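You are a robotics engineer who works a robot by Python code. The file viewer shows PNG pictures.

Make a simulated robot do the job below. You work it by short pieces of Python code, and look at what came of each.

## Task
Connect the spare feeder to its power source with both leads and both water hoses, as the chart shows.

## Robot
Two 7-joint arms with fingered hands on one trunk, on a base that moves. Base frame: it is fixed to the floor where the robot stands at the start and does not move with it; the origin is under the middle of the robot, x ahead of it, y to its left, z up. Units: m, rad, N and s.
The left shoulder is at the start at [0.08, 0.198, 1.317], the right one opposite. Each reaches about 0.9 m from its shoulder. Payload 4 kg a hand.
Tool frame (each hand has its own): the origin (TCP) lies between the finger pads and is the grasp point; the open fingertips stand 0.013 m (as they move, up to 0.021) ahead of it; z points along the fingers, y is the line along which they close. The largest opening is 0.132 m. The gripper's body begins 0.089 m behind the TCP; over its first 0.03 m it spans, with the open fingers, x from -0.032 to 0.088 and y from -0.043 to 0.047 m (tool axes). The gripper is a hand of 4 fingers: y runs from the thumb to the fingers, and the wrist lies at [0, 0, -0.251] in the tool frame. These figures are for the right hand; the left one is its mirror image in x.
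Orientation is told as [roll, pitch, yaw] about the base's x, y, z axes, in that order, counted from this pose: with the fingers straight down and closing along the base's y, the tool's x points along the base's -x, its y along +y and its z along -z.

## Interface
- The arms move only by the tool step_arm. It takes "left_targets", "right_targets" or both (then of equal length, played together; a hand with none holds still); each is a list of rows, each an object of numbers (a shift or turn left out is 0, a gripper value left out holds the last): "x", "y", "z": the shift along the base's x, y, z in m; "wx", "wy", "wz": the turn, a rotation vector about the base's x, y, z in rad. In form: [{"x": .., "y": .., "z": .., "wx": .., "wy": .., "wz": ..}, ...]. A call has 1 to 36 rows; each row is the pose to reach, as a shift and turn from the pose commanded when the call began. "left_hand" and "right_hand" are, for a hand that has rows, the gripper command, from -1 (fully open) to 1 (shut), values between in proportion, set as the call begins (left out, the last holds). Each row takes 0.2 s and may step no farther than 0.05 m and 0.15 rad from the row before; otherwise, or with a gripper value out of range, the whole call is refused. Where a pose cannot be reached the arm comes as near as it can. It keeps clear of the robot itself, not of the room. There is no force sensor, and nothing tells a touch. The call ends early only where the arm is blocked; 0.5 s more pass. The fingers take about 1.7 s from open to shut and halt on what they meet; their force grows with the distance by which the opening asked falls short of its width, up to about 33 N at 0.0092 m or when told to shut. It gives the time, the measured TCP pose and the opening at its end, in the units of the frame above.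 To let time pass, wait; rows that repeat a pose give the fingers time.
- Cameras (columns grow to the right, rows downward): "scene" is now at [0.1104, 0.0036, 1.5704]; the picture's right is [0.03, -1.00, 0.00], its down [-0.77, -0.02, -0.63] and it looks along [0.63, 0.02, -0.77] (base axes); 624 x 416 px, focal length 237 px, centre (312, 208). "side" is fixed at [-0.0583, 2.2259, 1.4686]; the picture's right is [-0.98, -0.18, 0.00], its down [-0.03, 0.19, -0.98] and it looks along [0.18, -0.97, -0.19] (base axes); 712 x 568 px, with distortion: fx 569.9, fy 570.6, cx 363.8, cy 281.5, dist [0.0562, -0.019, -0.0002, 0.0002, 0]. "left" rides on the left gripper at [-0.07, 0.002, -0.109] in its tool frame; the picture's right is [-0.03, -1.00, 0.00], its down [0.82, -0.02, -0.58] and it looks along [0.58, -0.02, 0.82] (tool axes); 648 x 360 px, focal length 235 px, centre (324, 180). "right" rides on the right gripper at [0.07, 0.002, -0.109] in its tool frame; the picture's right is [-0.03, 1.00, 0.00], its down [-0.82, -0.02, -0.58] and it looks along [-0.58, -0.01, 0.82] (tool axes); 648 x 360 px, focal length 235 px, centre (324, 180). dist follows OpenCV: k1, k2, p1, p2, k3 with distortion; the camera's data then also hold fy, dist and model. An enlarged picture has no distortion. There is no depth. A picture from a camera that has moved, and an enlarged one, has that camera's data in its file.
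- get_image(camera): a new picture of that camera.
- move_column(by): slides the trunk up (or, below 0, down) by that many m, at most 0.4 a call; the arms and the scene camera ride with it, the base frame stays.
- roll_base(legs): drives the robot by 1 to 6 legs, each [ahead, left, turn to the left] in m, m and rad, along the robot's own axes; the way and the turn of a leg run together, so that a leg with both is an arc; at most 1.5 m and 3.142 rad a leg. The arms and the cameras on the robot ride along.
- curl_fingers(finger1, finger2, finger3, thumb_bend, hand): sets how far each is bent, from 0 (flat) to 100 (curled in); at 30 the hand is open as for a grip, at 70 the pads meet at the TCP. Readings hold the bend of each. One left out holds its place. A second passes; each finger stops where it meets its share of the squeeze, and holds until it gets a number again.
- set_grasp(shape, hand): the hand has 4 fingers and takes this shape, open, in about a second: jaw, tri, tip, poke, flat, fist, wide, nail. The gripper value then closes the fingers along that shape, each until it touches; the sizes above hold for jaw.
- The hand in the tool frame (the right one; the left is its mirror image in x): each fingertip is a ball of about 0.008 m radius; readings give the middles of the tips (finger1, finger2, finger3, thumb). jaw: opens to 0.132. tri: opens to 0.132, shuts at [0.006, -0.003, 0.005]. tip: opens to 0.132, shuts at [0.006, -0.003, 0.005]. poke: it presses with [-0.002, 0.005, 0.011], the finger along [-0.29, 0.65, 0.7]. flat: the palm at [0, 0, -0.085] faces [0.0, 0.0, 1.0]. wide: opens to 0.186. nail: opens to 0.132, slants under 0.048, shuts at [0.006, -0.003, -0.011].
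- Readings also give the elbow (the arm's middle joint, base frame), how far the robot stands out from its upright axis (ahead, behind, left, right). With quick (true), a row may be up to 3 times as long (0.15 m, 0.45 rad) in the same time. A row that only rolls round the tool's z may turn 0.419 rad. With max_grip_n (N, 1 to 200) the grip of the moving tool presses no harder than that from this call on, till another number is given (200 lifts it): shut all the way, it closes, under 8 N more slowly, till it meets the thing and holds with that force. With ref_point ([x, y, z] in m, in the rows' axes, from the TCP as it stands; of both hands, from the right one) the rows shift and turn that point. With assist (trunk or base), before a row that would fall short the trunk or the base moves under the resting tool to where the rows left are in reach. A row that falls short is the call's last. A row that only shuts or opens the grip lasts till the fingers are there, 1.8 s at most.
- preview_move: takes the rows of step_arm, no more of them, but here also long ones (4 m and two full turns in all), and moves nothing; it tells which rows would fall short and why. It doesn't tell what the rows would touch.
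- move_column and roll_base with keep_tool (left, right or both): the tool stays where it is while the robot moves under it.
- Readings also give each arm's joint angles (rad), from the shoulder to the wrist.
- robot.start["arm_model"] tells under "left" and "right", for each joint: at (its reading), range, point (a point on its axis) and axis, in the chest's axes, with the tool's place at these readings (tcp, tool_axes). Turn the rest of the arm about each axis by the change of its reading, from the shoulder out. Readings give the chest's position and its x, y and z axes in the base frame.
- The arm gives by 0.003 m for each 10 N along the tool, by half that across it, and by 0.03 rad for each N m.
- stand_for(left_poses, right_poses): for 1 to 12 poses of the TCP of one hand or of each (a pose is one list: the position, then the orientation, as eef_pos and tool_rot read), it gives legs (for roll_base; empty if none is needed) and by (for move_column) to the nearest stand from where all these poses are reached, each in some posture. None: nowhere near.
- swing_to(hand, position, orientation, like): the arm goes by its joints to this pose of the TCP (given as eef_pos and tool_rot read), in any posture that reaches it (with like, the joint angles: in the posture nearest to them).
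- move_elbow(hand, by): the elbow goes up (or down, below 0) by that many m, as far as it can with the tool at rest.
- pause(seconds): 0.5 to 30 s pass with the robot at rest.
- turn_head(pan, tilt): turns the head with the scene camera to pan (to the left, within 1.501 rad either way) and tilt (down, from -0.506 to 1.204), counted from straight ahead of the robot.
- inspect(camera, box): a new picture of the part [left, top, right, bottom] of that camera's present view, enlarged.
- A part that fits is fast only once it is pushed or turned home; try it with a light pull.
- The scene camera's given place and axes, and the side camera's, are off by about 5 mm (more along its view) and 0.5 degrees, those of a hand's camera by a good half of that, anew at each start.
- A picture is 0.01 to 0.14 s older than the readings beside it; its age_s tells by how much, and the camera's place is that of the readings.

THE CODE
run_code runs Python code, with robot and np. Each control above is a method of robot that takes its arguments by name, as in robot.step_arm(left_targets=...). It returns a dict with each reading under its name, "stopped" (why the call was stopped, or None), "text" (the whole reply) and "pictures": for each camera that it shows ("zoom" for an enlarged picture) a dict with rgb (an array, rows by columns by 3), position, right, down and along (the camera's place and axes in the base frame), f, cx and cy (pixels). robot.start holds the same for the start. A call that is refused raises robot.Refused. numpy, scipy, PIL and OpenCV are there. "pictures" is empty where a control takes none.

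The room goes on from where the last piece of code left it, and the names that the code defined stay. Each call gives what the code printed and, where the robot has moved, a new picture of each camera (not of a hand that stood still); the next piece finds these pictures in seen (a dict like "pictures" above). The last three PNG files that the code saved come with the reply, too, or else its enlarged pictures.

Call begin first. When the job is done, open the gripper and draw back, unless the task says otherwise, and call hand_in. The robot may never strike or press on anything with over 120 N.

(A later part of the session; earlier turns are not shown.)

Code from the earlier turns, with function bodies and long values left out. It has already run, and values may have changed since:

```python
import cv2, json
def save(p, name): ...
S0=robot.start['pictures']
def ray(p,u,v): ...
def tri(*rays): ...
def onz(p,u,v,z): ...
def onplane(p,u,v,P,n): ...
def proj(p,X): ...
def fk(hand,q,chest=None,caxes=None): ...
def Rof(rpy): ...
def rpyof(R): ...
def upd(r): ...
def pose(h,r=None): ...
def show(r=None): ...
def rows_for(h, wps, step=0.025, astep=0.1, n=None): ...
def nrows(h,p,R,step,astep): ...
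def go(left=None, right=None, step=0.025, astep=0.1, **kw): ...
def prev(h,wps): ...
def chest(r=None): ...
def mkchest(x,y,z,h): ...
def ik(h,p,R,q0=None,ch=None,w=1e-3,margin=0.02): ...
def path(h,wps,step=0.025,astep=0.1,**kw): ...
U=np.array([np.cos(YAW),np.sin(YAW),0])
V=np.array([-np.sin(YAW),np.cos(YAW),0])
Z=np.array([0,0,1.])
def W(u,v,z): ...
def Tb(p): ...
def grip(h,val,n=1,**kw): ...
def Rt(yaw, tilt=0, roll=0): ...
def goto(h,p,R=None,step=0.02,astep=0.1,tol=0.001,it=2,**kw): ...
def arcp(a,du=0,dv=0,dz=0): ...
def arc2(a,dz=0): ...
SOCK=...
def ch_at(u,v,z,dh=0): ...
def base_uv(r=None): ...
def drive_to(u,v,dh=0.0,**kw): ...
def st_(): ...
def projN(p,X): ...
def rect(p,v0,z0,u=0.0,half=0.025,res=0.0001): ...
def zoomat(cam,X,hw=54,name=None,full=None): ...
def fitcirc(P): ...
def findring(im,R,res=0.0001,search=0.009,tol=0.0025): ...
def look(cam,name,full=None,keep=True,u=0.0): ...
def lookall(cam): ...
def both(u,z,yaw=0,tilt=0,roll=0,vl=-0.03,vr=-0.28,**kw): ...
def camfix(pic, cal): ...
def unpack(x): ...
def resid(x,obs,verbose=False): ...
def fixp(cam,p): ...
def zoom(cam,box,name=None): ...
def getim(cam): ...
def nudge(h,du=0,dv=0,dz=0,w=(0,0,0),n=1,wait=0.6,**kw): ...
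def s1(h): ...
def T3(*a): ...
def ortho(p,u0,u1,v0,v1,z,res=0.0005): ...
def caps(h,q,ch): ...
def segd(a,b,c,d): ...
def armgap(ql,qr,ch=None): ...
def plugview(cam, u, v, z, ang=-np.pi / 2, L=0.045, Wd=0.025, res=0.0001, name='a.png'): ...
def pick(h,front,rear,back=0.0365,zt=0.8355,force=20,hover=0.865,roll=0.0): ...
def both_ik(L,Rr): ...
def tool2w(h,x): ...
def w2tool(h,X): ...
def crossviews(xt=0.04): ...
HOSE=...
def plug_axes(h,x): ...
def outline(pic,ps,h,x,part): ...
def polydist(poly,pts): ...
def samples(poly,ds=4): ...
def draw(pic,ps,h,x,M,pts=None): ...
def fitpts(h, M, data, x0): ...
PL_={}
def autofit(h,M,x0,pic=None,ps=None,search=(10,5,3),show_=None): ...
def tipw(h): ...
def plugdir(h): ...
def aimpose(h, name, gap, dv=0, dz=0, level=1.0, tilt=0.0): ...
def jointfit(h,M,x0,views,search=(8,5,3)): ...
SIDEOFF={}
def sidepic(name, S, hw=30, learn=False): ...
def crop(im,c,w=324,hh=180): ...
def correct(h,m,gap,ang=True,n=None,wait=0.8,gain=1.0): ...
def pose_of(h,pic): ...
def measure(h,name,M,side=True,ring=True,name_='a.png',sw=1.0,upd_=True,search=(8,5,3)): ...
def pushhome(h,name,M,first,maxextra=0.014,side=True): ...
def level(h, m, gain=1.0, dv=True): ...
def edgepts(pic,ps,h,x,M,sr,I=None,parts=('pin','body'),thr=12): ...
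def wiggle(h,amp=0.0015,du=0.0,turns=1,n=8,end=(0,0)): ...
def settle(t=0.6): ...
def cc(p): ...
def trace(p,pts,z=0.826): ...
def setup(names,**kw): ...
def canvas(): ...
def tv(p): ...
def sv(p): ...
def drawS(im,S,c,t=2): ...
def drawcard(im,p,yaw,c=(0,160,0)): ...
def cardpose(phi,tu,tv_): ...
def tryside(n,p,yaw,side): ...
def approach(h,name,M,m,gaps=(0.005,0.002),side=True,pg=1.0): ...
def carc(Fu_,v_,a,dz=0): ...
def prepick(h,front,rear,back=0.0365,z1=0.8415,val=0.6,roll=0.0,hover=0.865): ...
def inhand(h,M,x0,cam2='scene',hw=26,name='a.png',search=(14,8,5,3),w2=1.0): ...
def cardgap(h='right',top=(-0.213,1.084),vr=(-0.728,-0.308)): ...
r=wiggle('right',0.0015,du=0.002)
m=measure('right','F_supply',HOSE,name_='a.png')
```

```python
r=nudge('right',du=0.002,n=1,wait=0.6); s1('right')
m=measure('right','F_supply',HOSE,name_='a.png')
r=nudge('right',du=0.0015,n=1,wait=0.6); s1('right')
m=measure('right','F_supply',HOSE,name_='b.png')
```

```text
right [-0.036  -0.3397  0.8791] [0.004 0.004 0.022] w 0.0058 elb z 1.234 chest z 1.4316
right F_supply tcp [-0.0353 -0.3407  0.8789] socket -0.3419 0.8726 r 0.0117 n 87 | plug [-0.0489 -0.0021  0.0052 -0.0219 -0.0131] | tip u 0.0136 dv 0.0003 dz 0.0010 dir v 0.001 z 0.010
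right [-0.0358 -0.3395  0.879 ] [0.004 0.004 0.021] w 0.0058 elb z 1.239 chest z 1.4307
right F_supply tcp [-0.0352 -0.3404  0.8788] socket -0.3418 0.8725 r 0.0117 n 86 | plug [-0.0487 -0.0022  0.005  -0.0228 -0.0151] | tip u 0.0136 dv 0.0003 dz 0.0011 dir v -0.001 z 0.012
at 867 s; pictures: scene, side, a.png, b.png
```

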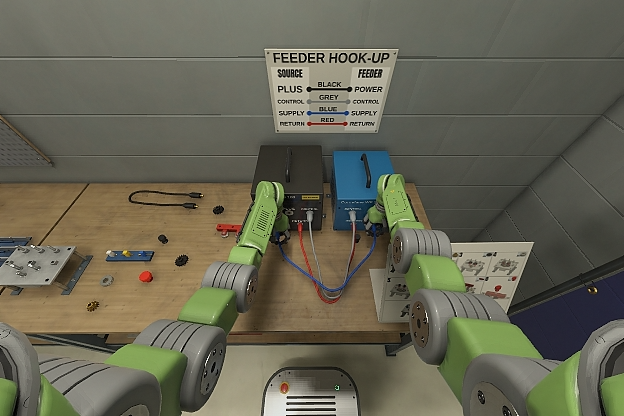

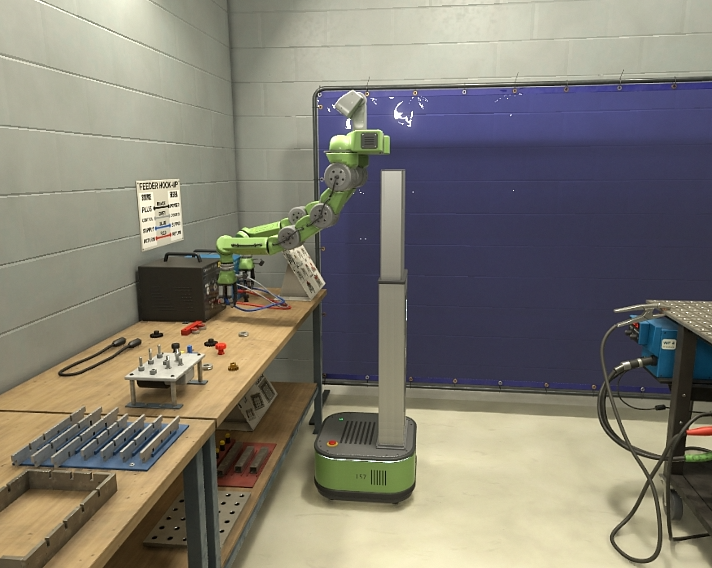

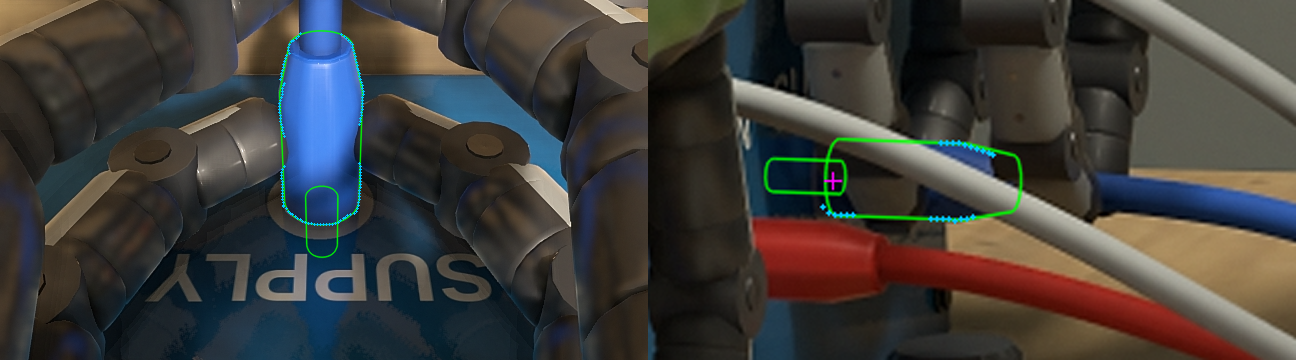

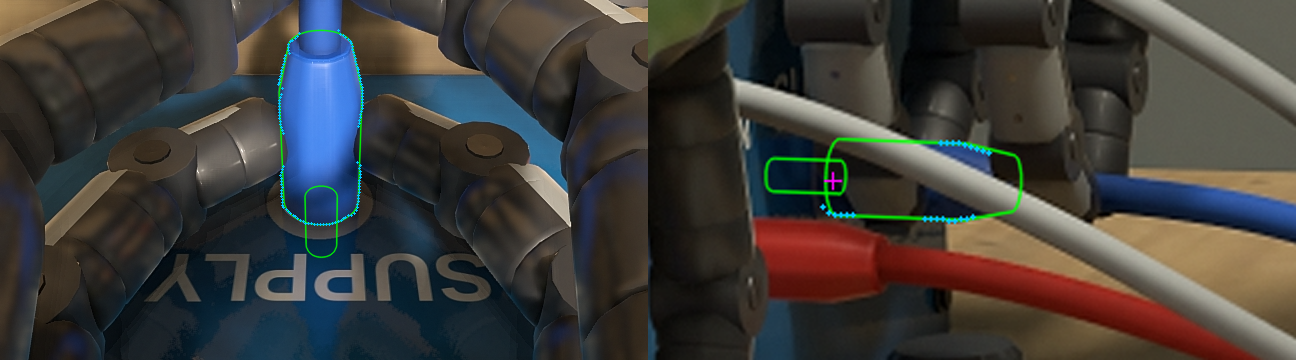

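```python
r=nudge('right',du=-0.0085,n=4,wait=0.6); s1('right')
r=nudge('right',du=-0.003,n=2,wait=0.6); s1('right')
m=measure('right','F_supply',HOSE,name_='a.png')
r=nudge('right',du=0.003,n=2,wait=0.6); s1('right')
r=grip('right',0.55); r=settle(0.8); s1('right')
r=nudge('right',du=-0.008,dz=0.025,n=5,wait=0.6); s1('right')
zoom('right',[270,120,378,230],'b.png')
r=nudge('right',du=-0.01,dz=0.06,n=5,wait=0.6); s1('right')
zoomat('side',W(-0.015,*SOCK['F_supply']),hw=14,name='c.png');
```

```text
right [-0.0365 -0.3397  0.8793] [ 0.002 -0.004  0.023] w 0.0058 elb z 1.233 chest z 1.4311
right [-0.0379 -0.3401  0.8801] [ 0.002 -0.004  0.027] w 0.0058 elb z 1.227 chest z 1.4313
right F_supply tcp [-0.0366 -0.3415  0.8802] socket -0.3425 0.8726 r 0.0117 n 87 | plug [-0.0499 -0.002   0.0068 -0.0213  0.0107] | tip u 0.0134 dv 0.0003 dz 0.0012 dir v 0.004 z -0.005
right [-0.0376 -0.3399  0.88  ] [ 0.002 -0.003  0.025] w 0.0057 elb z 1.230 chest z 1.432
right [-0.0356 -0.3391  0.8802] [ 0.003 -0.008  0.025] w 0.0304 elb z 1.229 chest z 1.432
right [-0.0464 -0.3394  0.9052] [ 0.003 -0.008  0.025] w 0.0304 elb z 1.224 chest z 1.432
right [-0.0548 -0.3396  0.9642] [ 0.003 -0.008  0.025] w 0.0304 elb z 1.230 chest z 1.432
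at 877 s; pictures: scene, right, side, a.png, b.png, c.png
```

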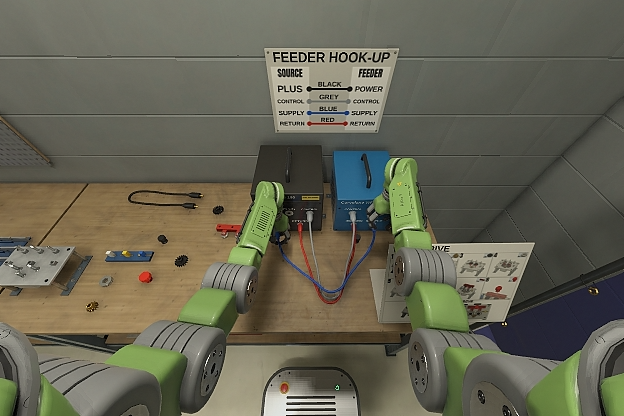

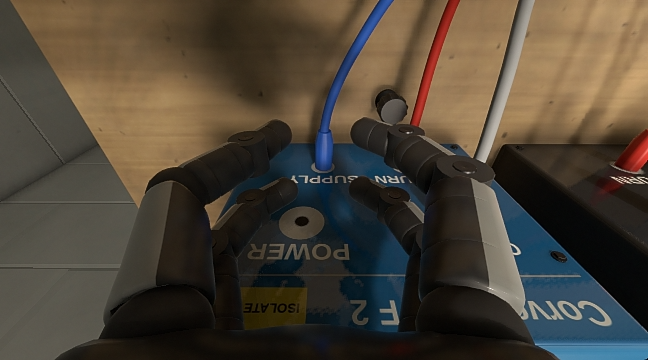

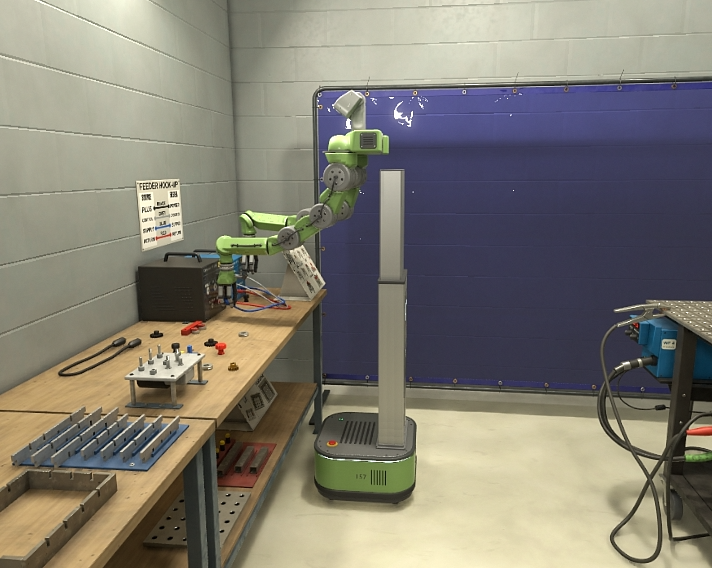

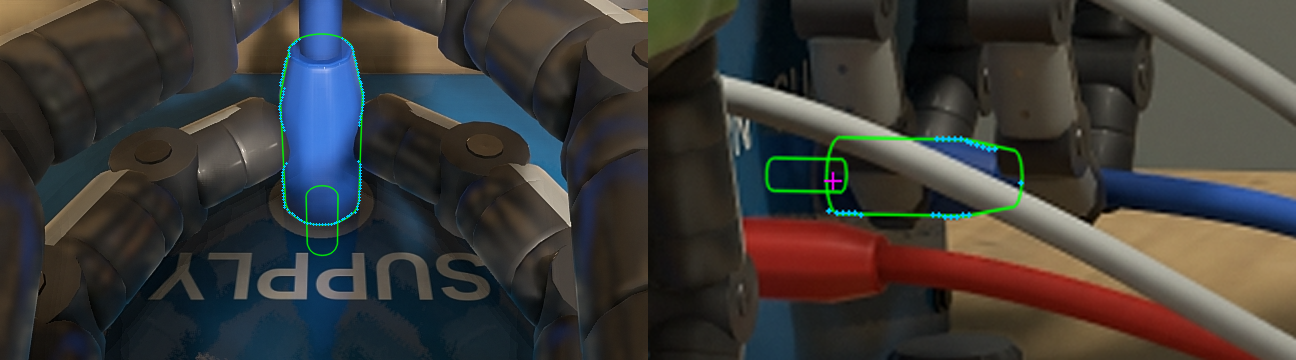

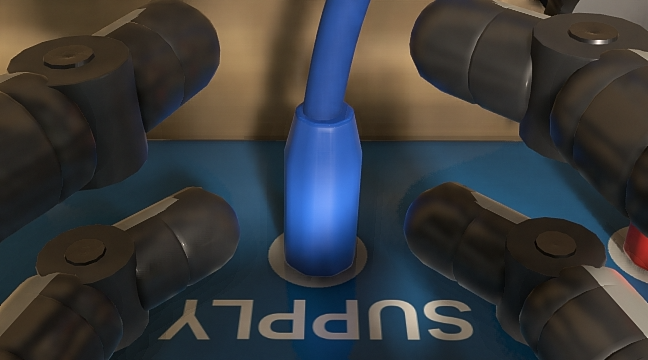

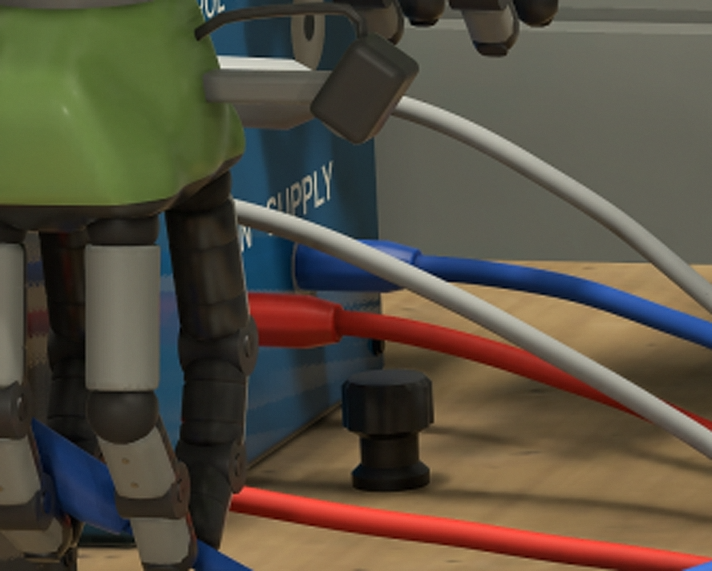

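```python
r=go(right=(W(-0.06,-0.33,1.10),Rt(0)),step=0.02); 
r=upd(robot.curl_fingers(finger2=62,finger3=62,hand='left')); r=settle(0.8); print(r['left_bend'],r['left_fingertips']); s1('left')
zoom('left',[264,130,384,280],'a.png')
zoomat('side',pose('left')[0],hw=24,name='c.png');
```

```text
right off by [0.0026 0.0029 0.003 ] 0.007
[66.0, 62.0, 62.0, 70.0] [[-0.0183, 0.0127, 0.006], [0.0178, 0.0216, 0.0047], [0.0178, -0.0213, 0.0046], [-0.0175, -0.0068, 0.0069]]
left [-0.073   0.0419  0.8832] [-0.001  0.003  0.004] w 0.0058 elb z 1.184 chest z 1.432
at 882 s; pictures: scene, right, left, side, a.png, c.png
```

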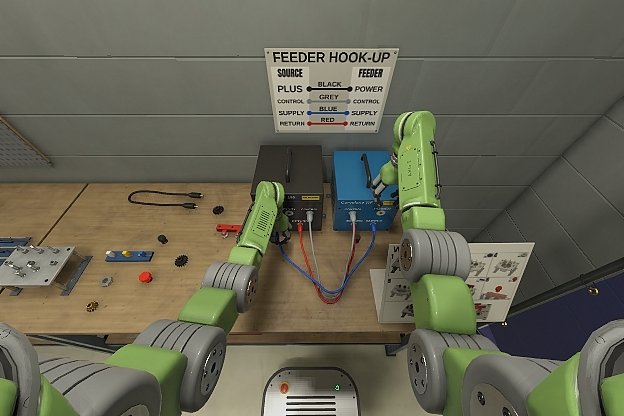

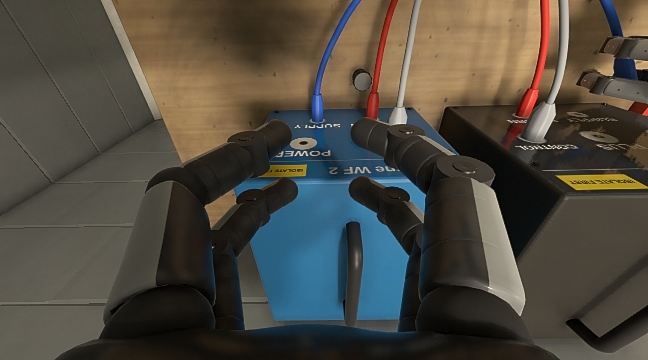

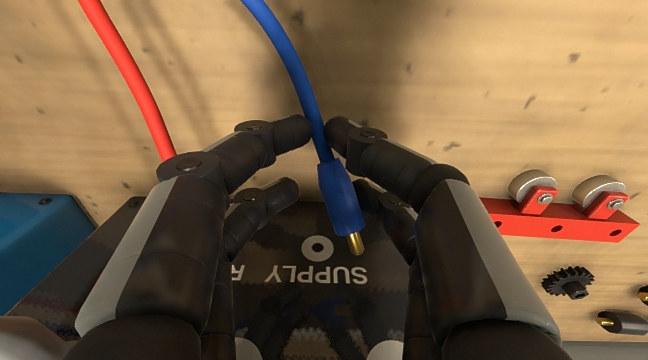

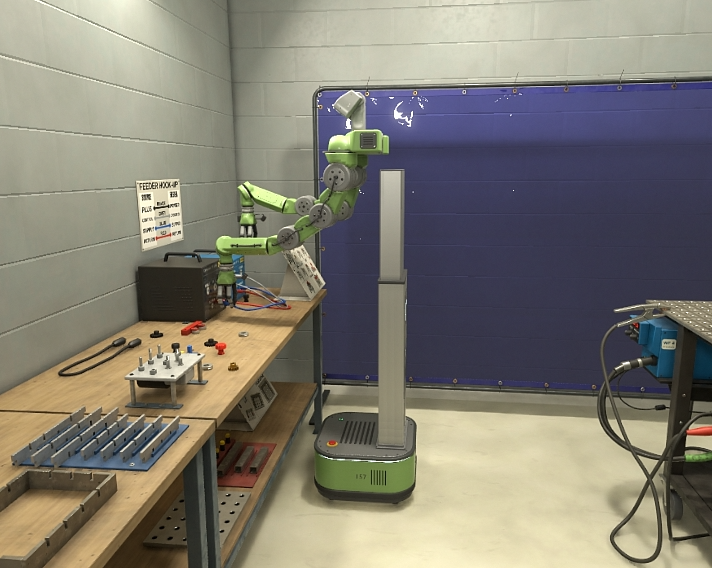

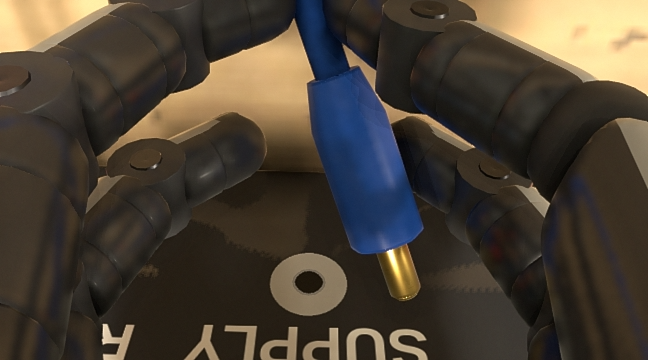

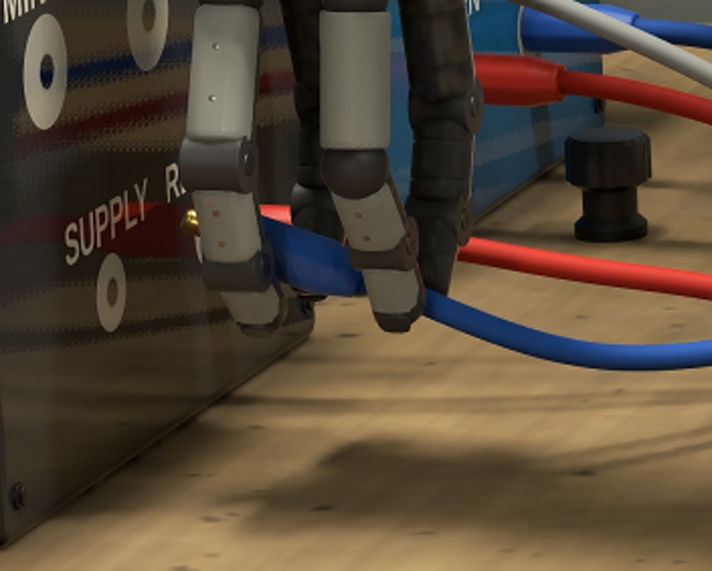

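```python
ref=pose('left')[1]@np.array([-0.018,0,0.006])
r=nudge('left',w=(0,0,0.5),n=8,wait=0.8,ref_point=[float(t) for t in ref]); s1('left')
x=inhand('left',HOSE,np.array([0.047,-0.003,-0.012,-0.05,-0.3]),cam2='side',hw=26,name='a.png',search=(20,12,8,5,3))
```

```text
left [-0.0766  0.0527  0.8843] [-0.002  0.001  0.504] w 0.0055 elb z 1.176 chest z 1.432
left plug [ 0.0481 -0.0103 -0.0129 -0.2004 -0.2307]
at 885 s; pictures: scene, left, side, a.png
```

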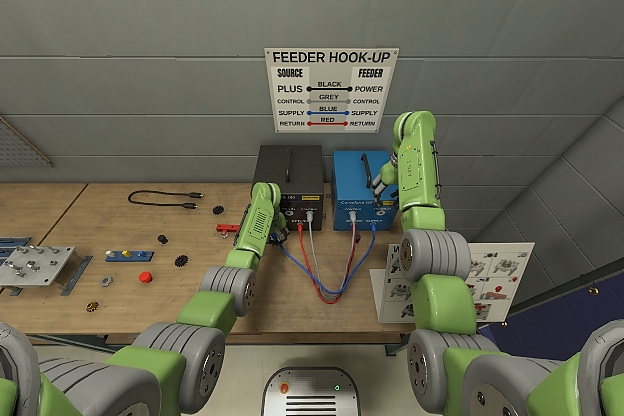

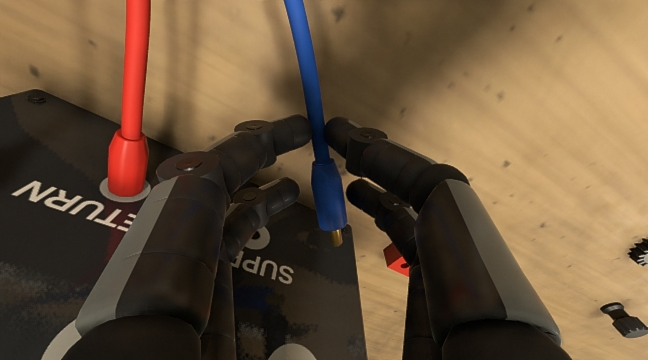

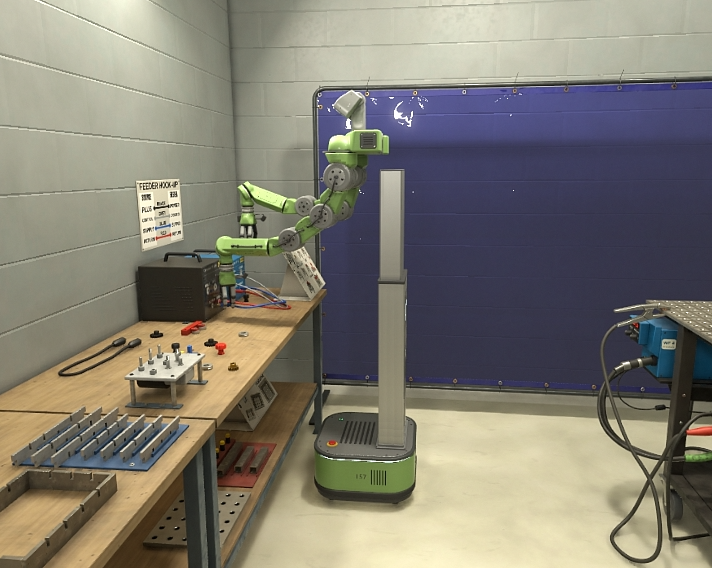

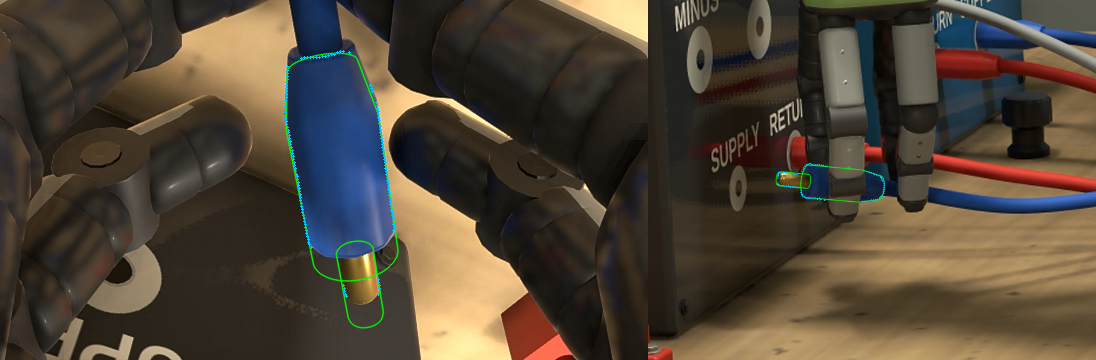

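```python
def sideat(X,hw=26,ref='S_return'):
    pic=dict(zoomat('side',X,hw=hw,full=S0['side'])); d=proj(pic,SIDEOFF[ref])-proj(pic,W(0,*SOCK[ref])); pic['cx']+=d[0]; pic['cy']+=d[1]; return pic
def inhand(h,M,x0,side='S_return',name='a.png',search=(14,8,5,3),w2=1.0):
    pic=zoom(h,[264,145,384,265]); ps=pose_of(h,pic); views=[(pic,ps,1.0)]
    if side: views.append((sideat(ps[0],20,side),ps,w2))
    x,ims=jointfit(h,M,x0,views,search)
    o=[cv2.resize(im,(int(im.shape[1]*360/im.shape[0]),360)) for im in ims]; save(np.hstack(o),name)
    print(h,'plug',x,'axis z at front pinch %.4f'%(x[2]-x[4]*(abs(x[0])-0.018)),'y %.4f'%(x[1]-x[3]*(abs(x[0])-0.018))); return x
x=inhand('left',HOSE,np.array([0.049,-0.009,-0.005,-0.18,-0.17]))
```

```text
left plug [ 0.0491 -0.0102 -0.0065 -0.1991 -0.229 ] axis z at front pinch 0.0007 y -0.0040
at 885 s; pictures: a.png
```

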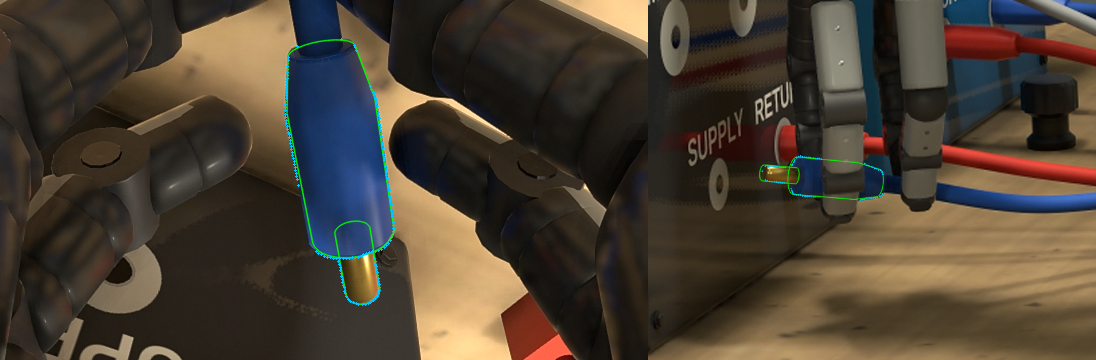

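```python
def turn_about(h,pt,rv,n=6,wait=0.8):
    R=pose(h)[1]; ref=R@np.array(pt); return nudge(h,w=(rv@U,rv@V,rv[2]),n=n,wait=wait,ref_point=[float(t) for t in ref])
R=pose('left')[1]; nose=R@np.array([1,0,0]); side_=np.cross(Z,nose); side_/=np.linalg.norm(side_)
r=turn_about('left',[-0.018,0,0.008],-0.15*side_+0.15*Z); s1('left')
x=inhand('left',HOSE,x+np.array([0,0.002,0.004,0.03,0.06]))
```

```text
left [-0.0779  0.0524  0.8879] [ 0.032 -0.141  0.648] w 0.0055 elb z 1.159 chest z 1.4313
left plug [ 0.0505 -0.0062  0.0015 -0.1349 -0.0878] axis z at front pinch 0.0043 y -0.0018
at 887 s; pictures: scene, left, side, a.png
```

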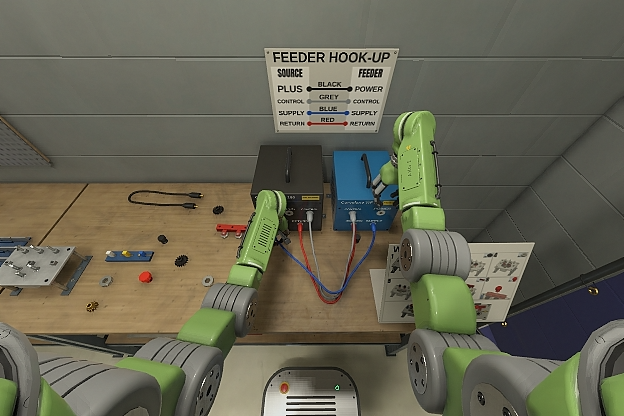

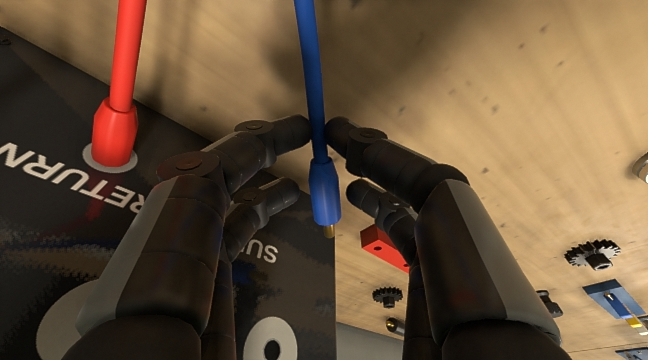

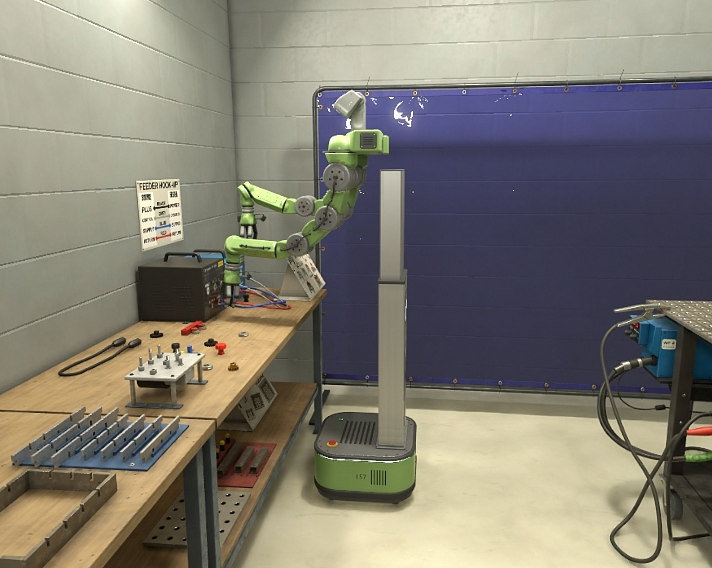

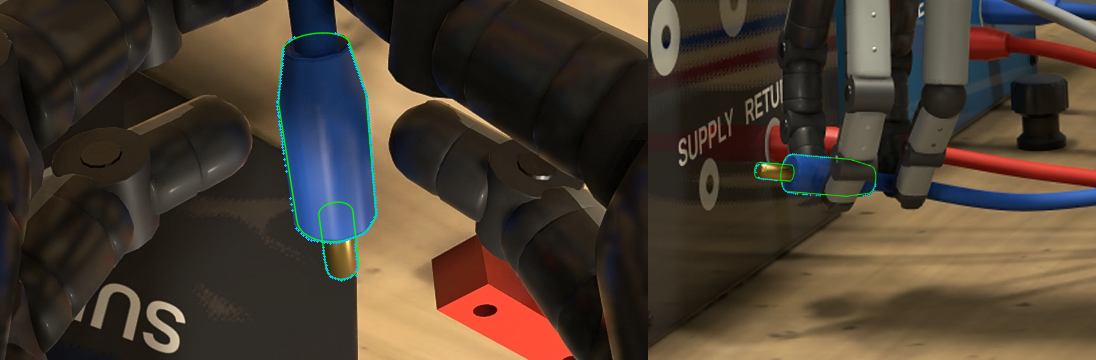

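```python
R=pose('left')[1]; nose=R@np.array([1,0,0]); side_=np.cross(Z,nose); side_/=np.linalg.norm(side_)
r=turn_about('left',[-0.018,0,0.008],-0.055*side_,n=3); s1('left')
x=inhand('left',HOSE,x+np.array([0,0.0,0.003,0.0,0.04]))
for b in (64,65.5,67):
    r=upd(robot.curl_fingers(finger2=b,finger3=b,hand='left')); print(r['left_bend'],r['left_fingertips'])
    x=inhand('left',HOSE,x,name='b.png')
```

```text
left [-0.0791  0.0523  0.8883] [ 0.056 -0.196  0.646] w 0.0054 elb z 1.154 chest z 1.4313
left plug [ 0.0514 -0.0059  0.0056 -0.1297 -0.0338] axis z at front pinch 0.0067 y -0.0016
[67.0, 64.0, 64.0, 70.0] [[-0.0183, 0.0127, 0.006], [0.0185, 0.0174, 0.0047], [0.0181, -0.0186, 0.0047], [-0.0175, -0.0068, 0.0069]]
left plug [ 0.0513 -0.0056  0.0054 -0.1263 -0.04  ] axis z at front pinch 0.0067 y -0.0014
[67.0, 65.0, 65.0, 70.0] [[-0.0183, 0.0127, 0.006], [0.0177, 0.0164, 0.0059], [0.0182, -0.0161, 0.0061], [-0.0175, -0.0068, 0.0069]]
left plug [ 0.0517 -0.0034  0.0055 -0.0912 -0.0329] axis z at front pinch 0.0066 y -0.0003
[67.0, 66.0, 66.0, 70.0] [[-0.0183, 0.0127, 0.006], [0.018, 0.0138, 0.0046], [0.0175, -0.0143, 0.0063], [-0.0175, -0.0068, 0.0069]]
left plug [ 0.0519 -0.0023  0.0056 -0.0742 -0.0337] axis z at front pinch 0.0068 y 0.0002
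at 892 s; pictures: scene, left, side, a.png, b.png
```

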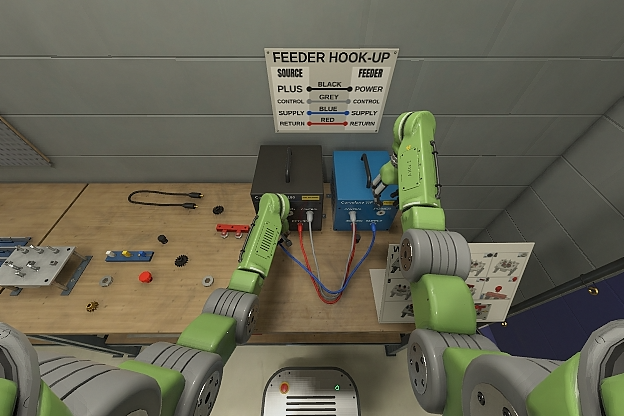

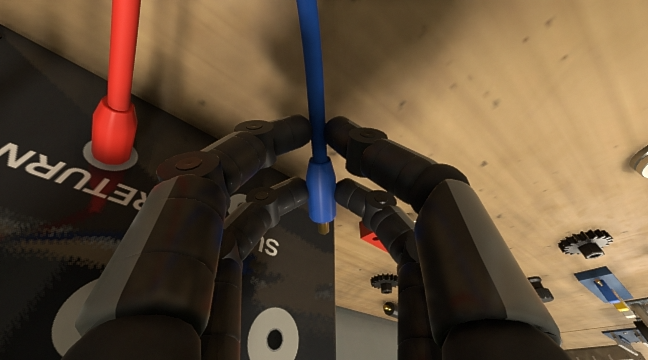

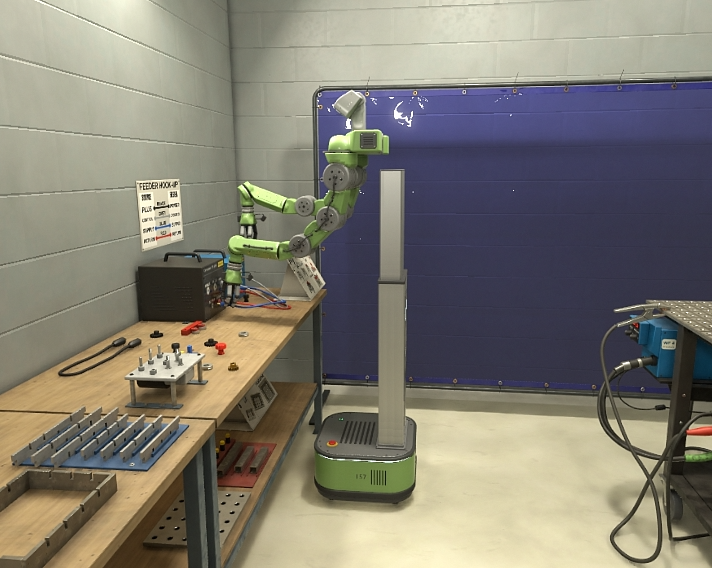

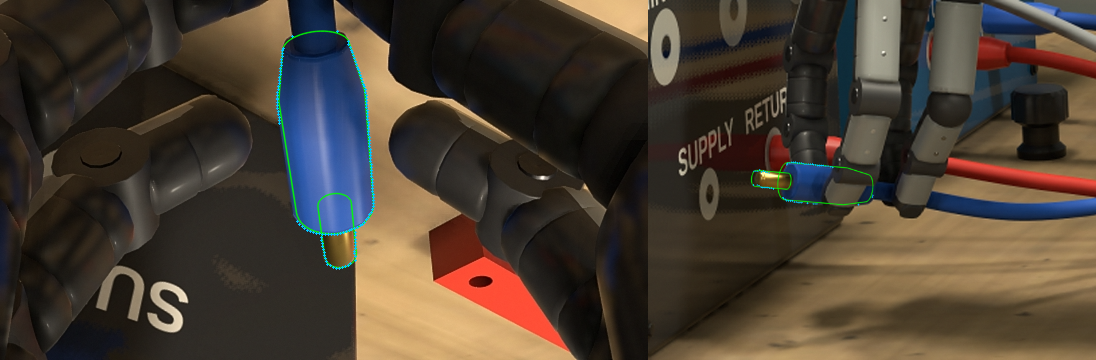

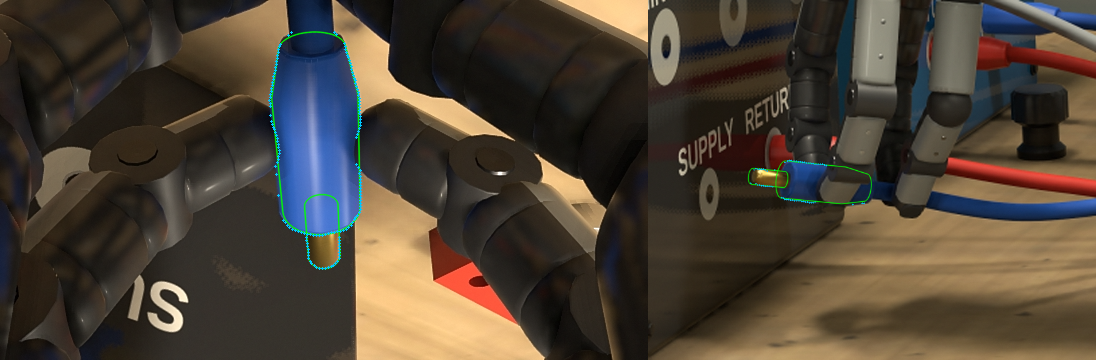

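```python
PL_['left']=x
p,R=aimpose('left','S_supply',0.018,level=1.0)
r=go(left=(p,R),step=0.004,astep=0.06); r=settle(0.7); s1('left'); print(r['left_fingertips'])
m=measure('left','S_supply',HOSE); print(m)
```

```text
left [-0.0691  0.0446  0.8808] [-0.009  0.035 -0.068] w 0.0055 elb z 1.196 chest z 1.4306
[[-0.0183, 0.0127, 0.006], [0.018, 0.0138, 0.0046], [0.0182, -0.0141, 0.0051], [-0.0175, -0.0068, 0.0069]]
side ring (85, np.float64(0.04143109150034113), np.float64(0.8809276435919499))
left S_supply tcp [-0.0691  0.0456  0.8819] socket 0.0413 0.8760 r 0.0116 n 120 | plug [ 0.0511 -0.0017  0.0042 -0.0601 -0.048 ] | tip u -0.0182 dv 0.0024 dz -0.0002 dir v -0.011 z 0.013
(np.float64(-0.018165348640253046), np.float64(0.0023796910349901043), np.float64(-0.00015875739549786605), np.float64(-0.010892035410415559), np.float64(0.012518173630855849))
at 895 s; pictures: scene, left, side, a.png
```

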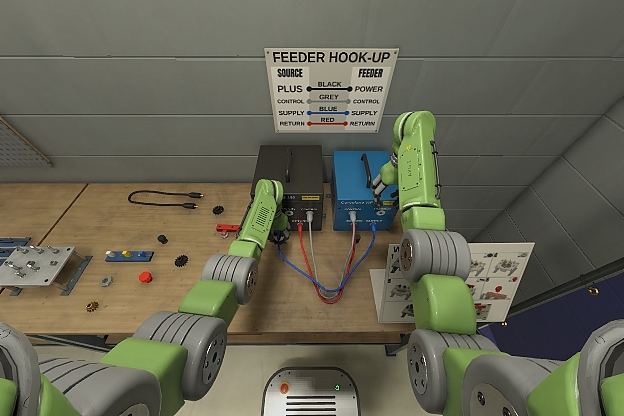

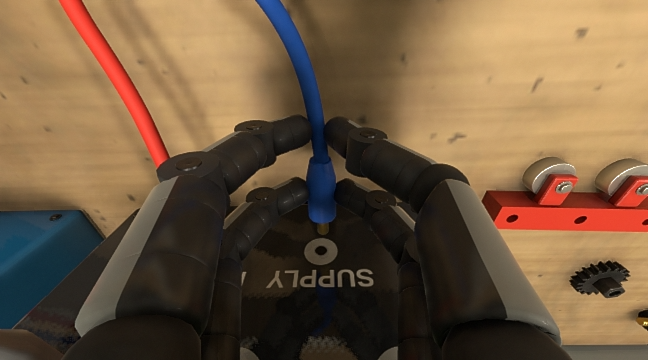

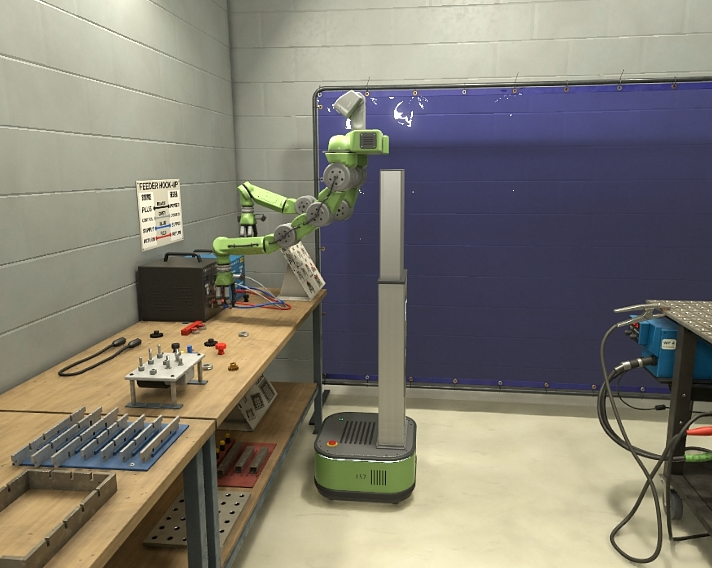

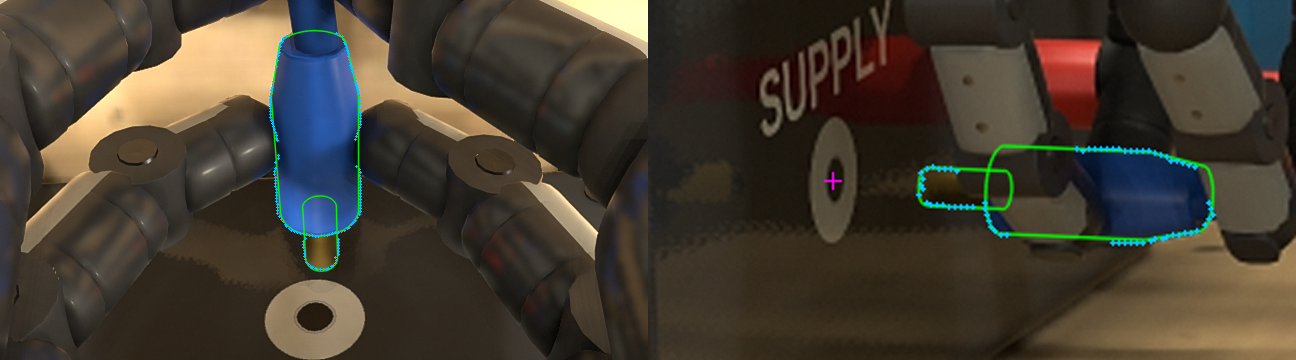

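```python
m=list(m); m[3]=0; m[4]=0
m=approach('left','S_supply',HOSE,m,gaps=(0.005,0.002),side=True); print(m)
r=nudge('left',du=0.009,n=5,wait=0.6); s1('left')
m=measure('left','S_supply',HOSE,name_='b.png')
```

```text
left S_supply tcp [-0.0547  0.0413  0.881 ] socket 0.0401 0.8745 r 0.0116 n 110 | plug [ 0.0511 -0.002   0.0043 -0.0662 -0.05  ] | tip u -0.0038 dv -0.0005 dz 0.0004 dir v -0.005 z 0.015
left S_supply tcp [-0.053   0.0413  0.8796] socket 0.0404 0.8739 r 0.0116 n 108 | plug [ 0.0508 -0.002   0.0041 -0.0658 -0.0439] | tip u -0.0024 dv -0.0008 dz -0.0001 dir v -0.006 z 0.009
left S_supply tcp [-0.0537  0.0437  0.8796] socket 0.0415 0.8727 r 0.0117 n 109 | plug [ 0.0517 -0.0021  0.0048 -0.0664 -0.0586] | tip u -0.0022 dv 0.0006 dz 0.0003 dir v -0.005 z 0.023
left S_supply tcp [-0.0526  0.0431  0.8801] socket 0.0416 0.8749 r 0.0116 n 110 | plug [ 0.0507 -0.002   0.0039 -0.0658 -0.0449] | tip u -0.0020 dv -0.0002 dz -0.0005 dir v -0.006 z 0.010
(np.float64(-0.0020491996251889378), np.float64(-0.0002136580097541682), np.float64(-0.0005052711399401444), np.float64(-0.005762206906647616), np.float64(0.009582990792867256))
left [-0.0448  0.0422  0.8793] [-0.009  0.036 -0.067] w 0.0055 elb z 1.224 chest z 1.4314
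left S_supply tcp [-0.0457  0.0415  0.8799] socket 0.0405 0.8749 r 0.0116 n 91 | plug [ 0.0503 -0.0031  0.0033 -0.0836 -0.0628] | tip u 0.0046 dv 0.0005 dz -0.0002 dir v 0.015 z 0.025
at 904 s; pictures: scene, left, side, a.png, b.png
```

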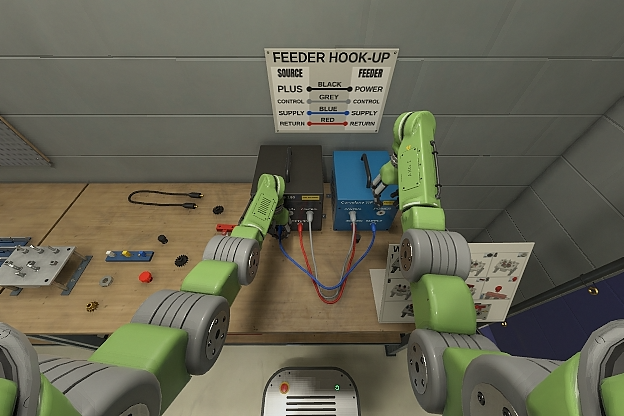

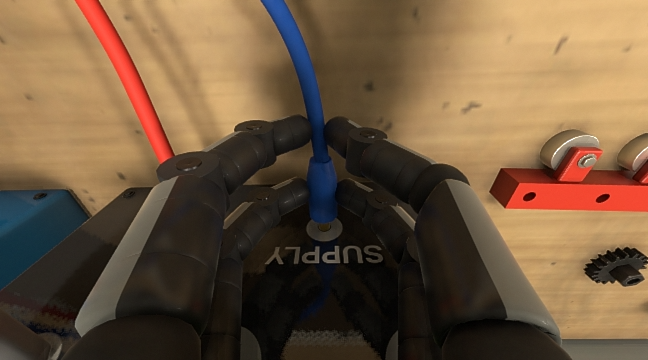

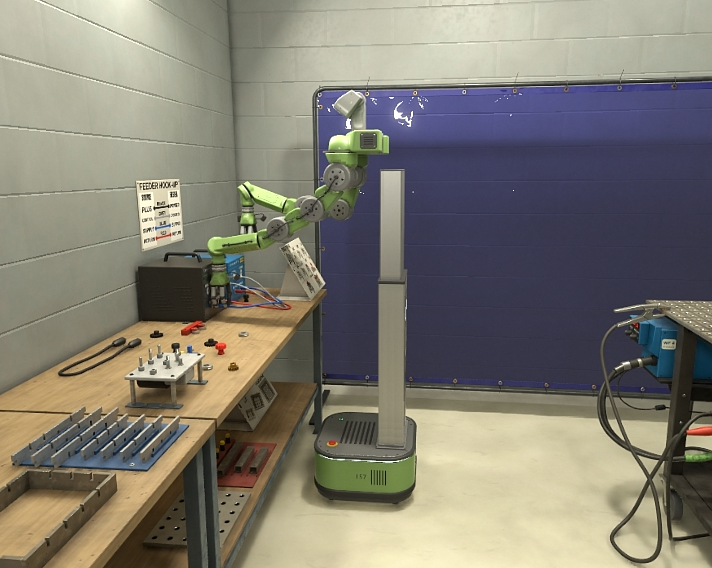

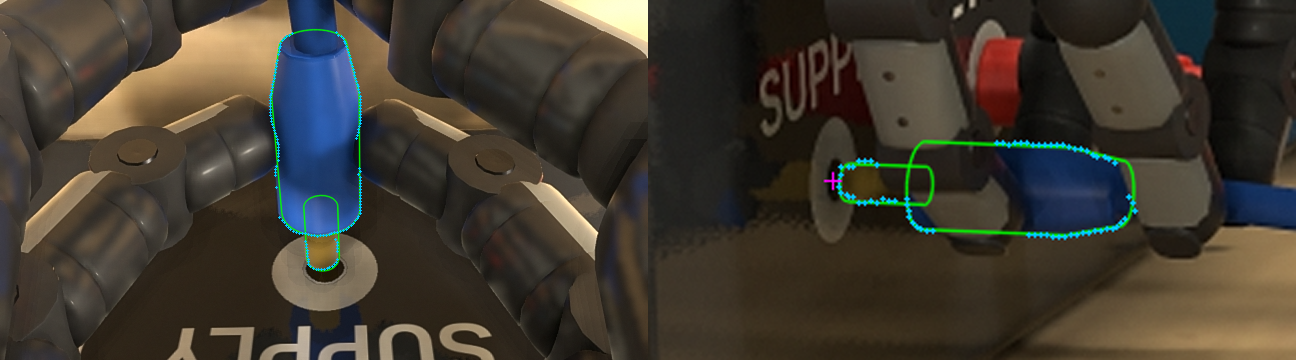

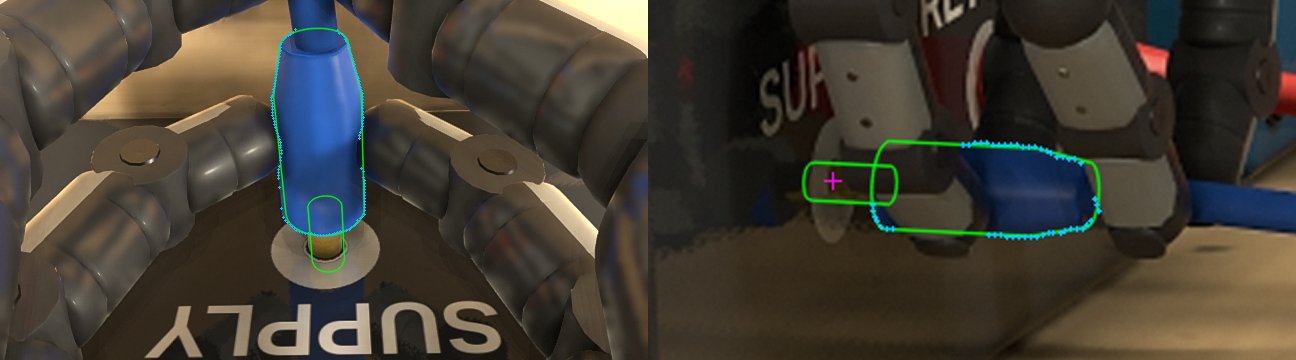

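```python
r=nudge('left',du=0.002,dv=0.0005,dz=0.0005,n=1,wait=0.5)
r=grip('left',1.0,max_grip_n=20); r=settle(0.6); print(r['left_fingertips'])
r=turn_about('left',[0.018,0,0.006],-0.04*V+0.03*Z,n=3); s1('left')
x=PL_['left'].copy(); x[2]+=0.001; x[4]+=0.035; PL_['left']=x
m=measure('left','S_supply',HOSE,name_='a.png')
r=nudge('left',du=0.004,n=2,wait=0.6); s1('left')
m=measure('left','S_supply',HOSE,name_='b.png')
```

```text
[[-0.0183, 0.0127, 0.006], [0.0178, 0.0131, 0.0053], [0.0183, -0.0126, 0.0046], [-0.0177, -0.0074, 0.0059]]
left [-0.0437  0.041   0.8788] [-0.003 -0.004 -0.042] w 0.0012 elb z 1.211 chest z 1.4311
left S_supply tcp [-0.0433  0.0414  0.8789] socket 0.0407 0.8749 r 0.0116 n 86 | plug [ 0.0507 -0.0023  0.0039 -0.0629 -0.0496] | tip u 0.0075 dv 0.0007 dz 0.0005 dir v 0.018 z 0.054
left [-0.0414  0.0422  0.8781] [-0.003 -0.002 -0.042] w 0.0012 elb z 1.215 chest z 1.4307
left S_supply tcp [-0.0423  0.0432  0.878 ] socket 0.0420 0.8741 r 0.0117 n 87 | plug [ 0.0507 -0.0017  0.0031 -0.0521 -0.0738] | tip u 0.0083 dv 0.0005 dz 0.0007 dir v 0.007 z 0.073
at 909 s; pictures: scene, left, side, a.png, b.png
```

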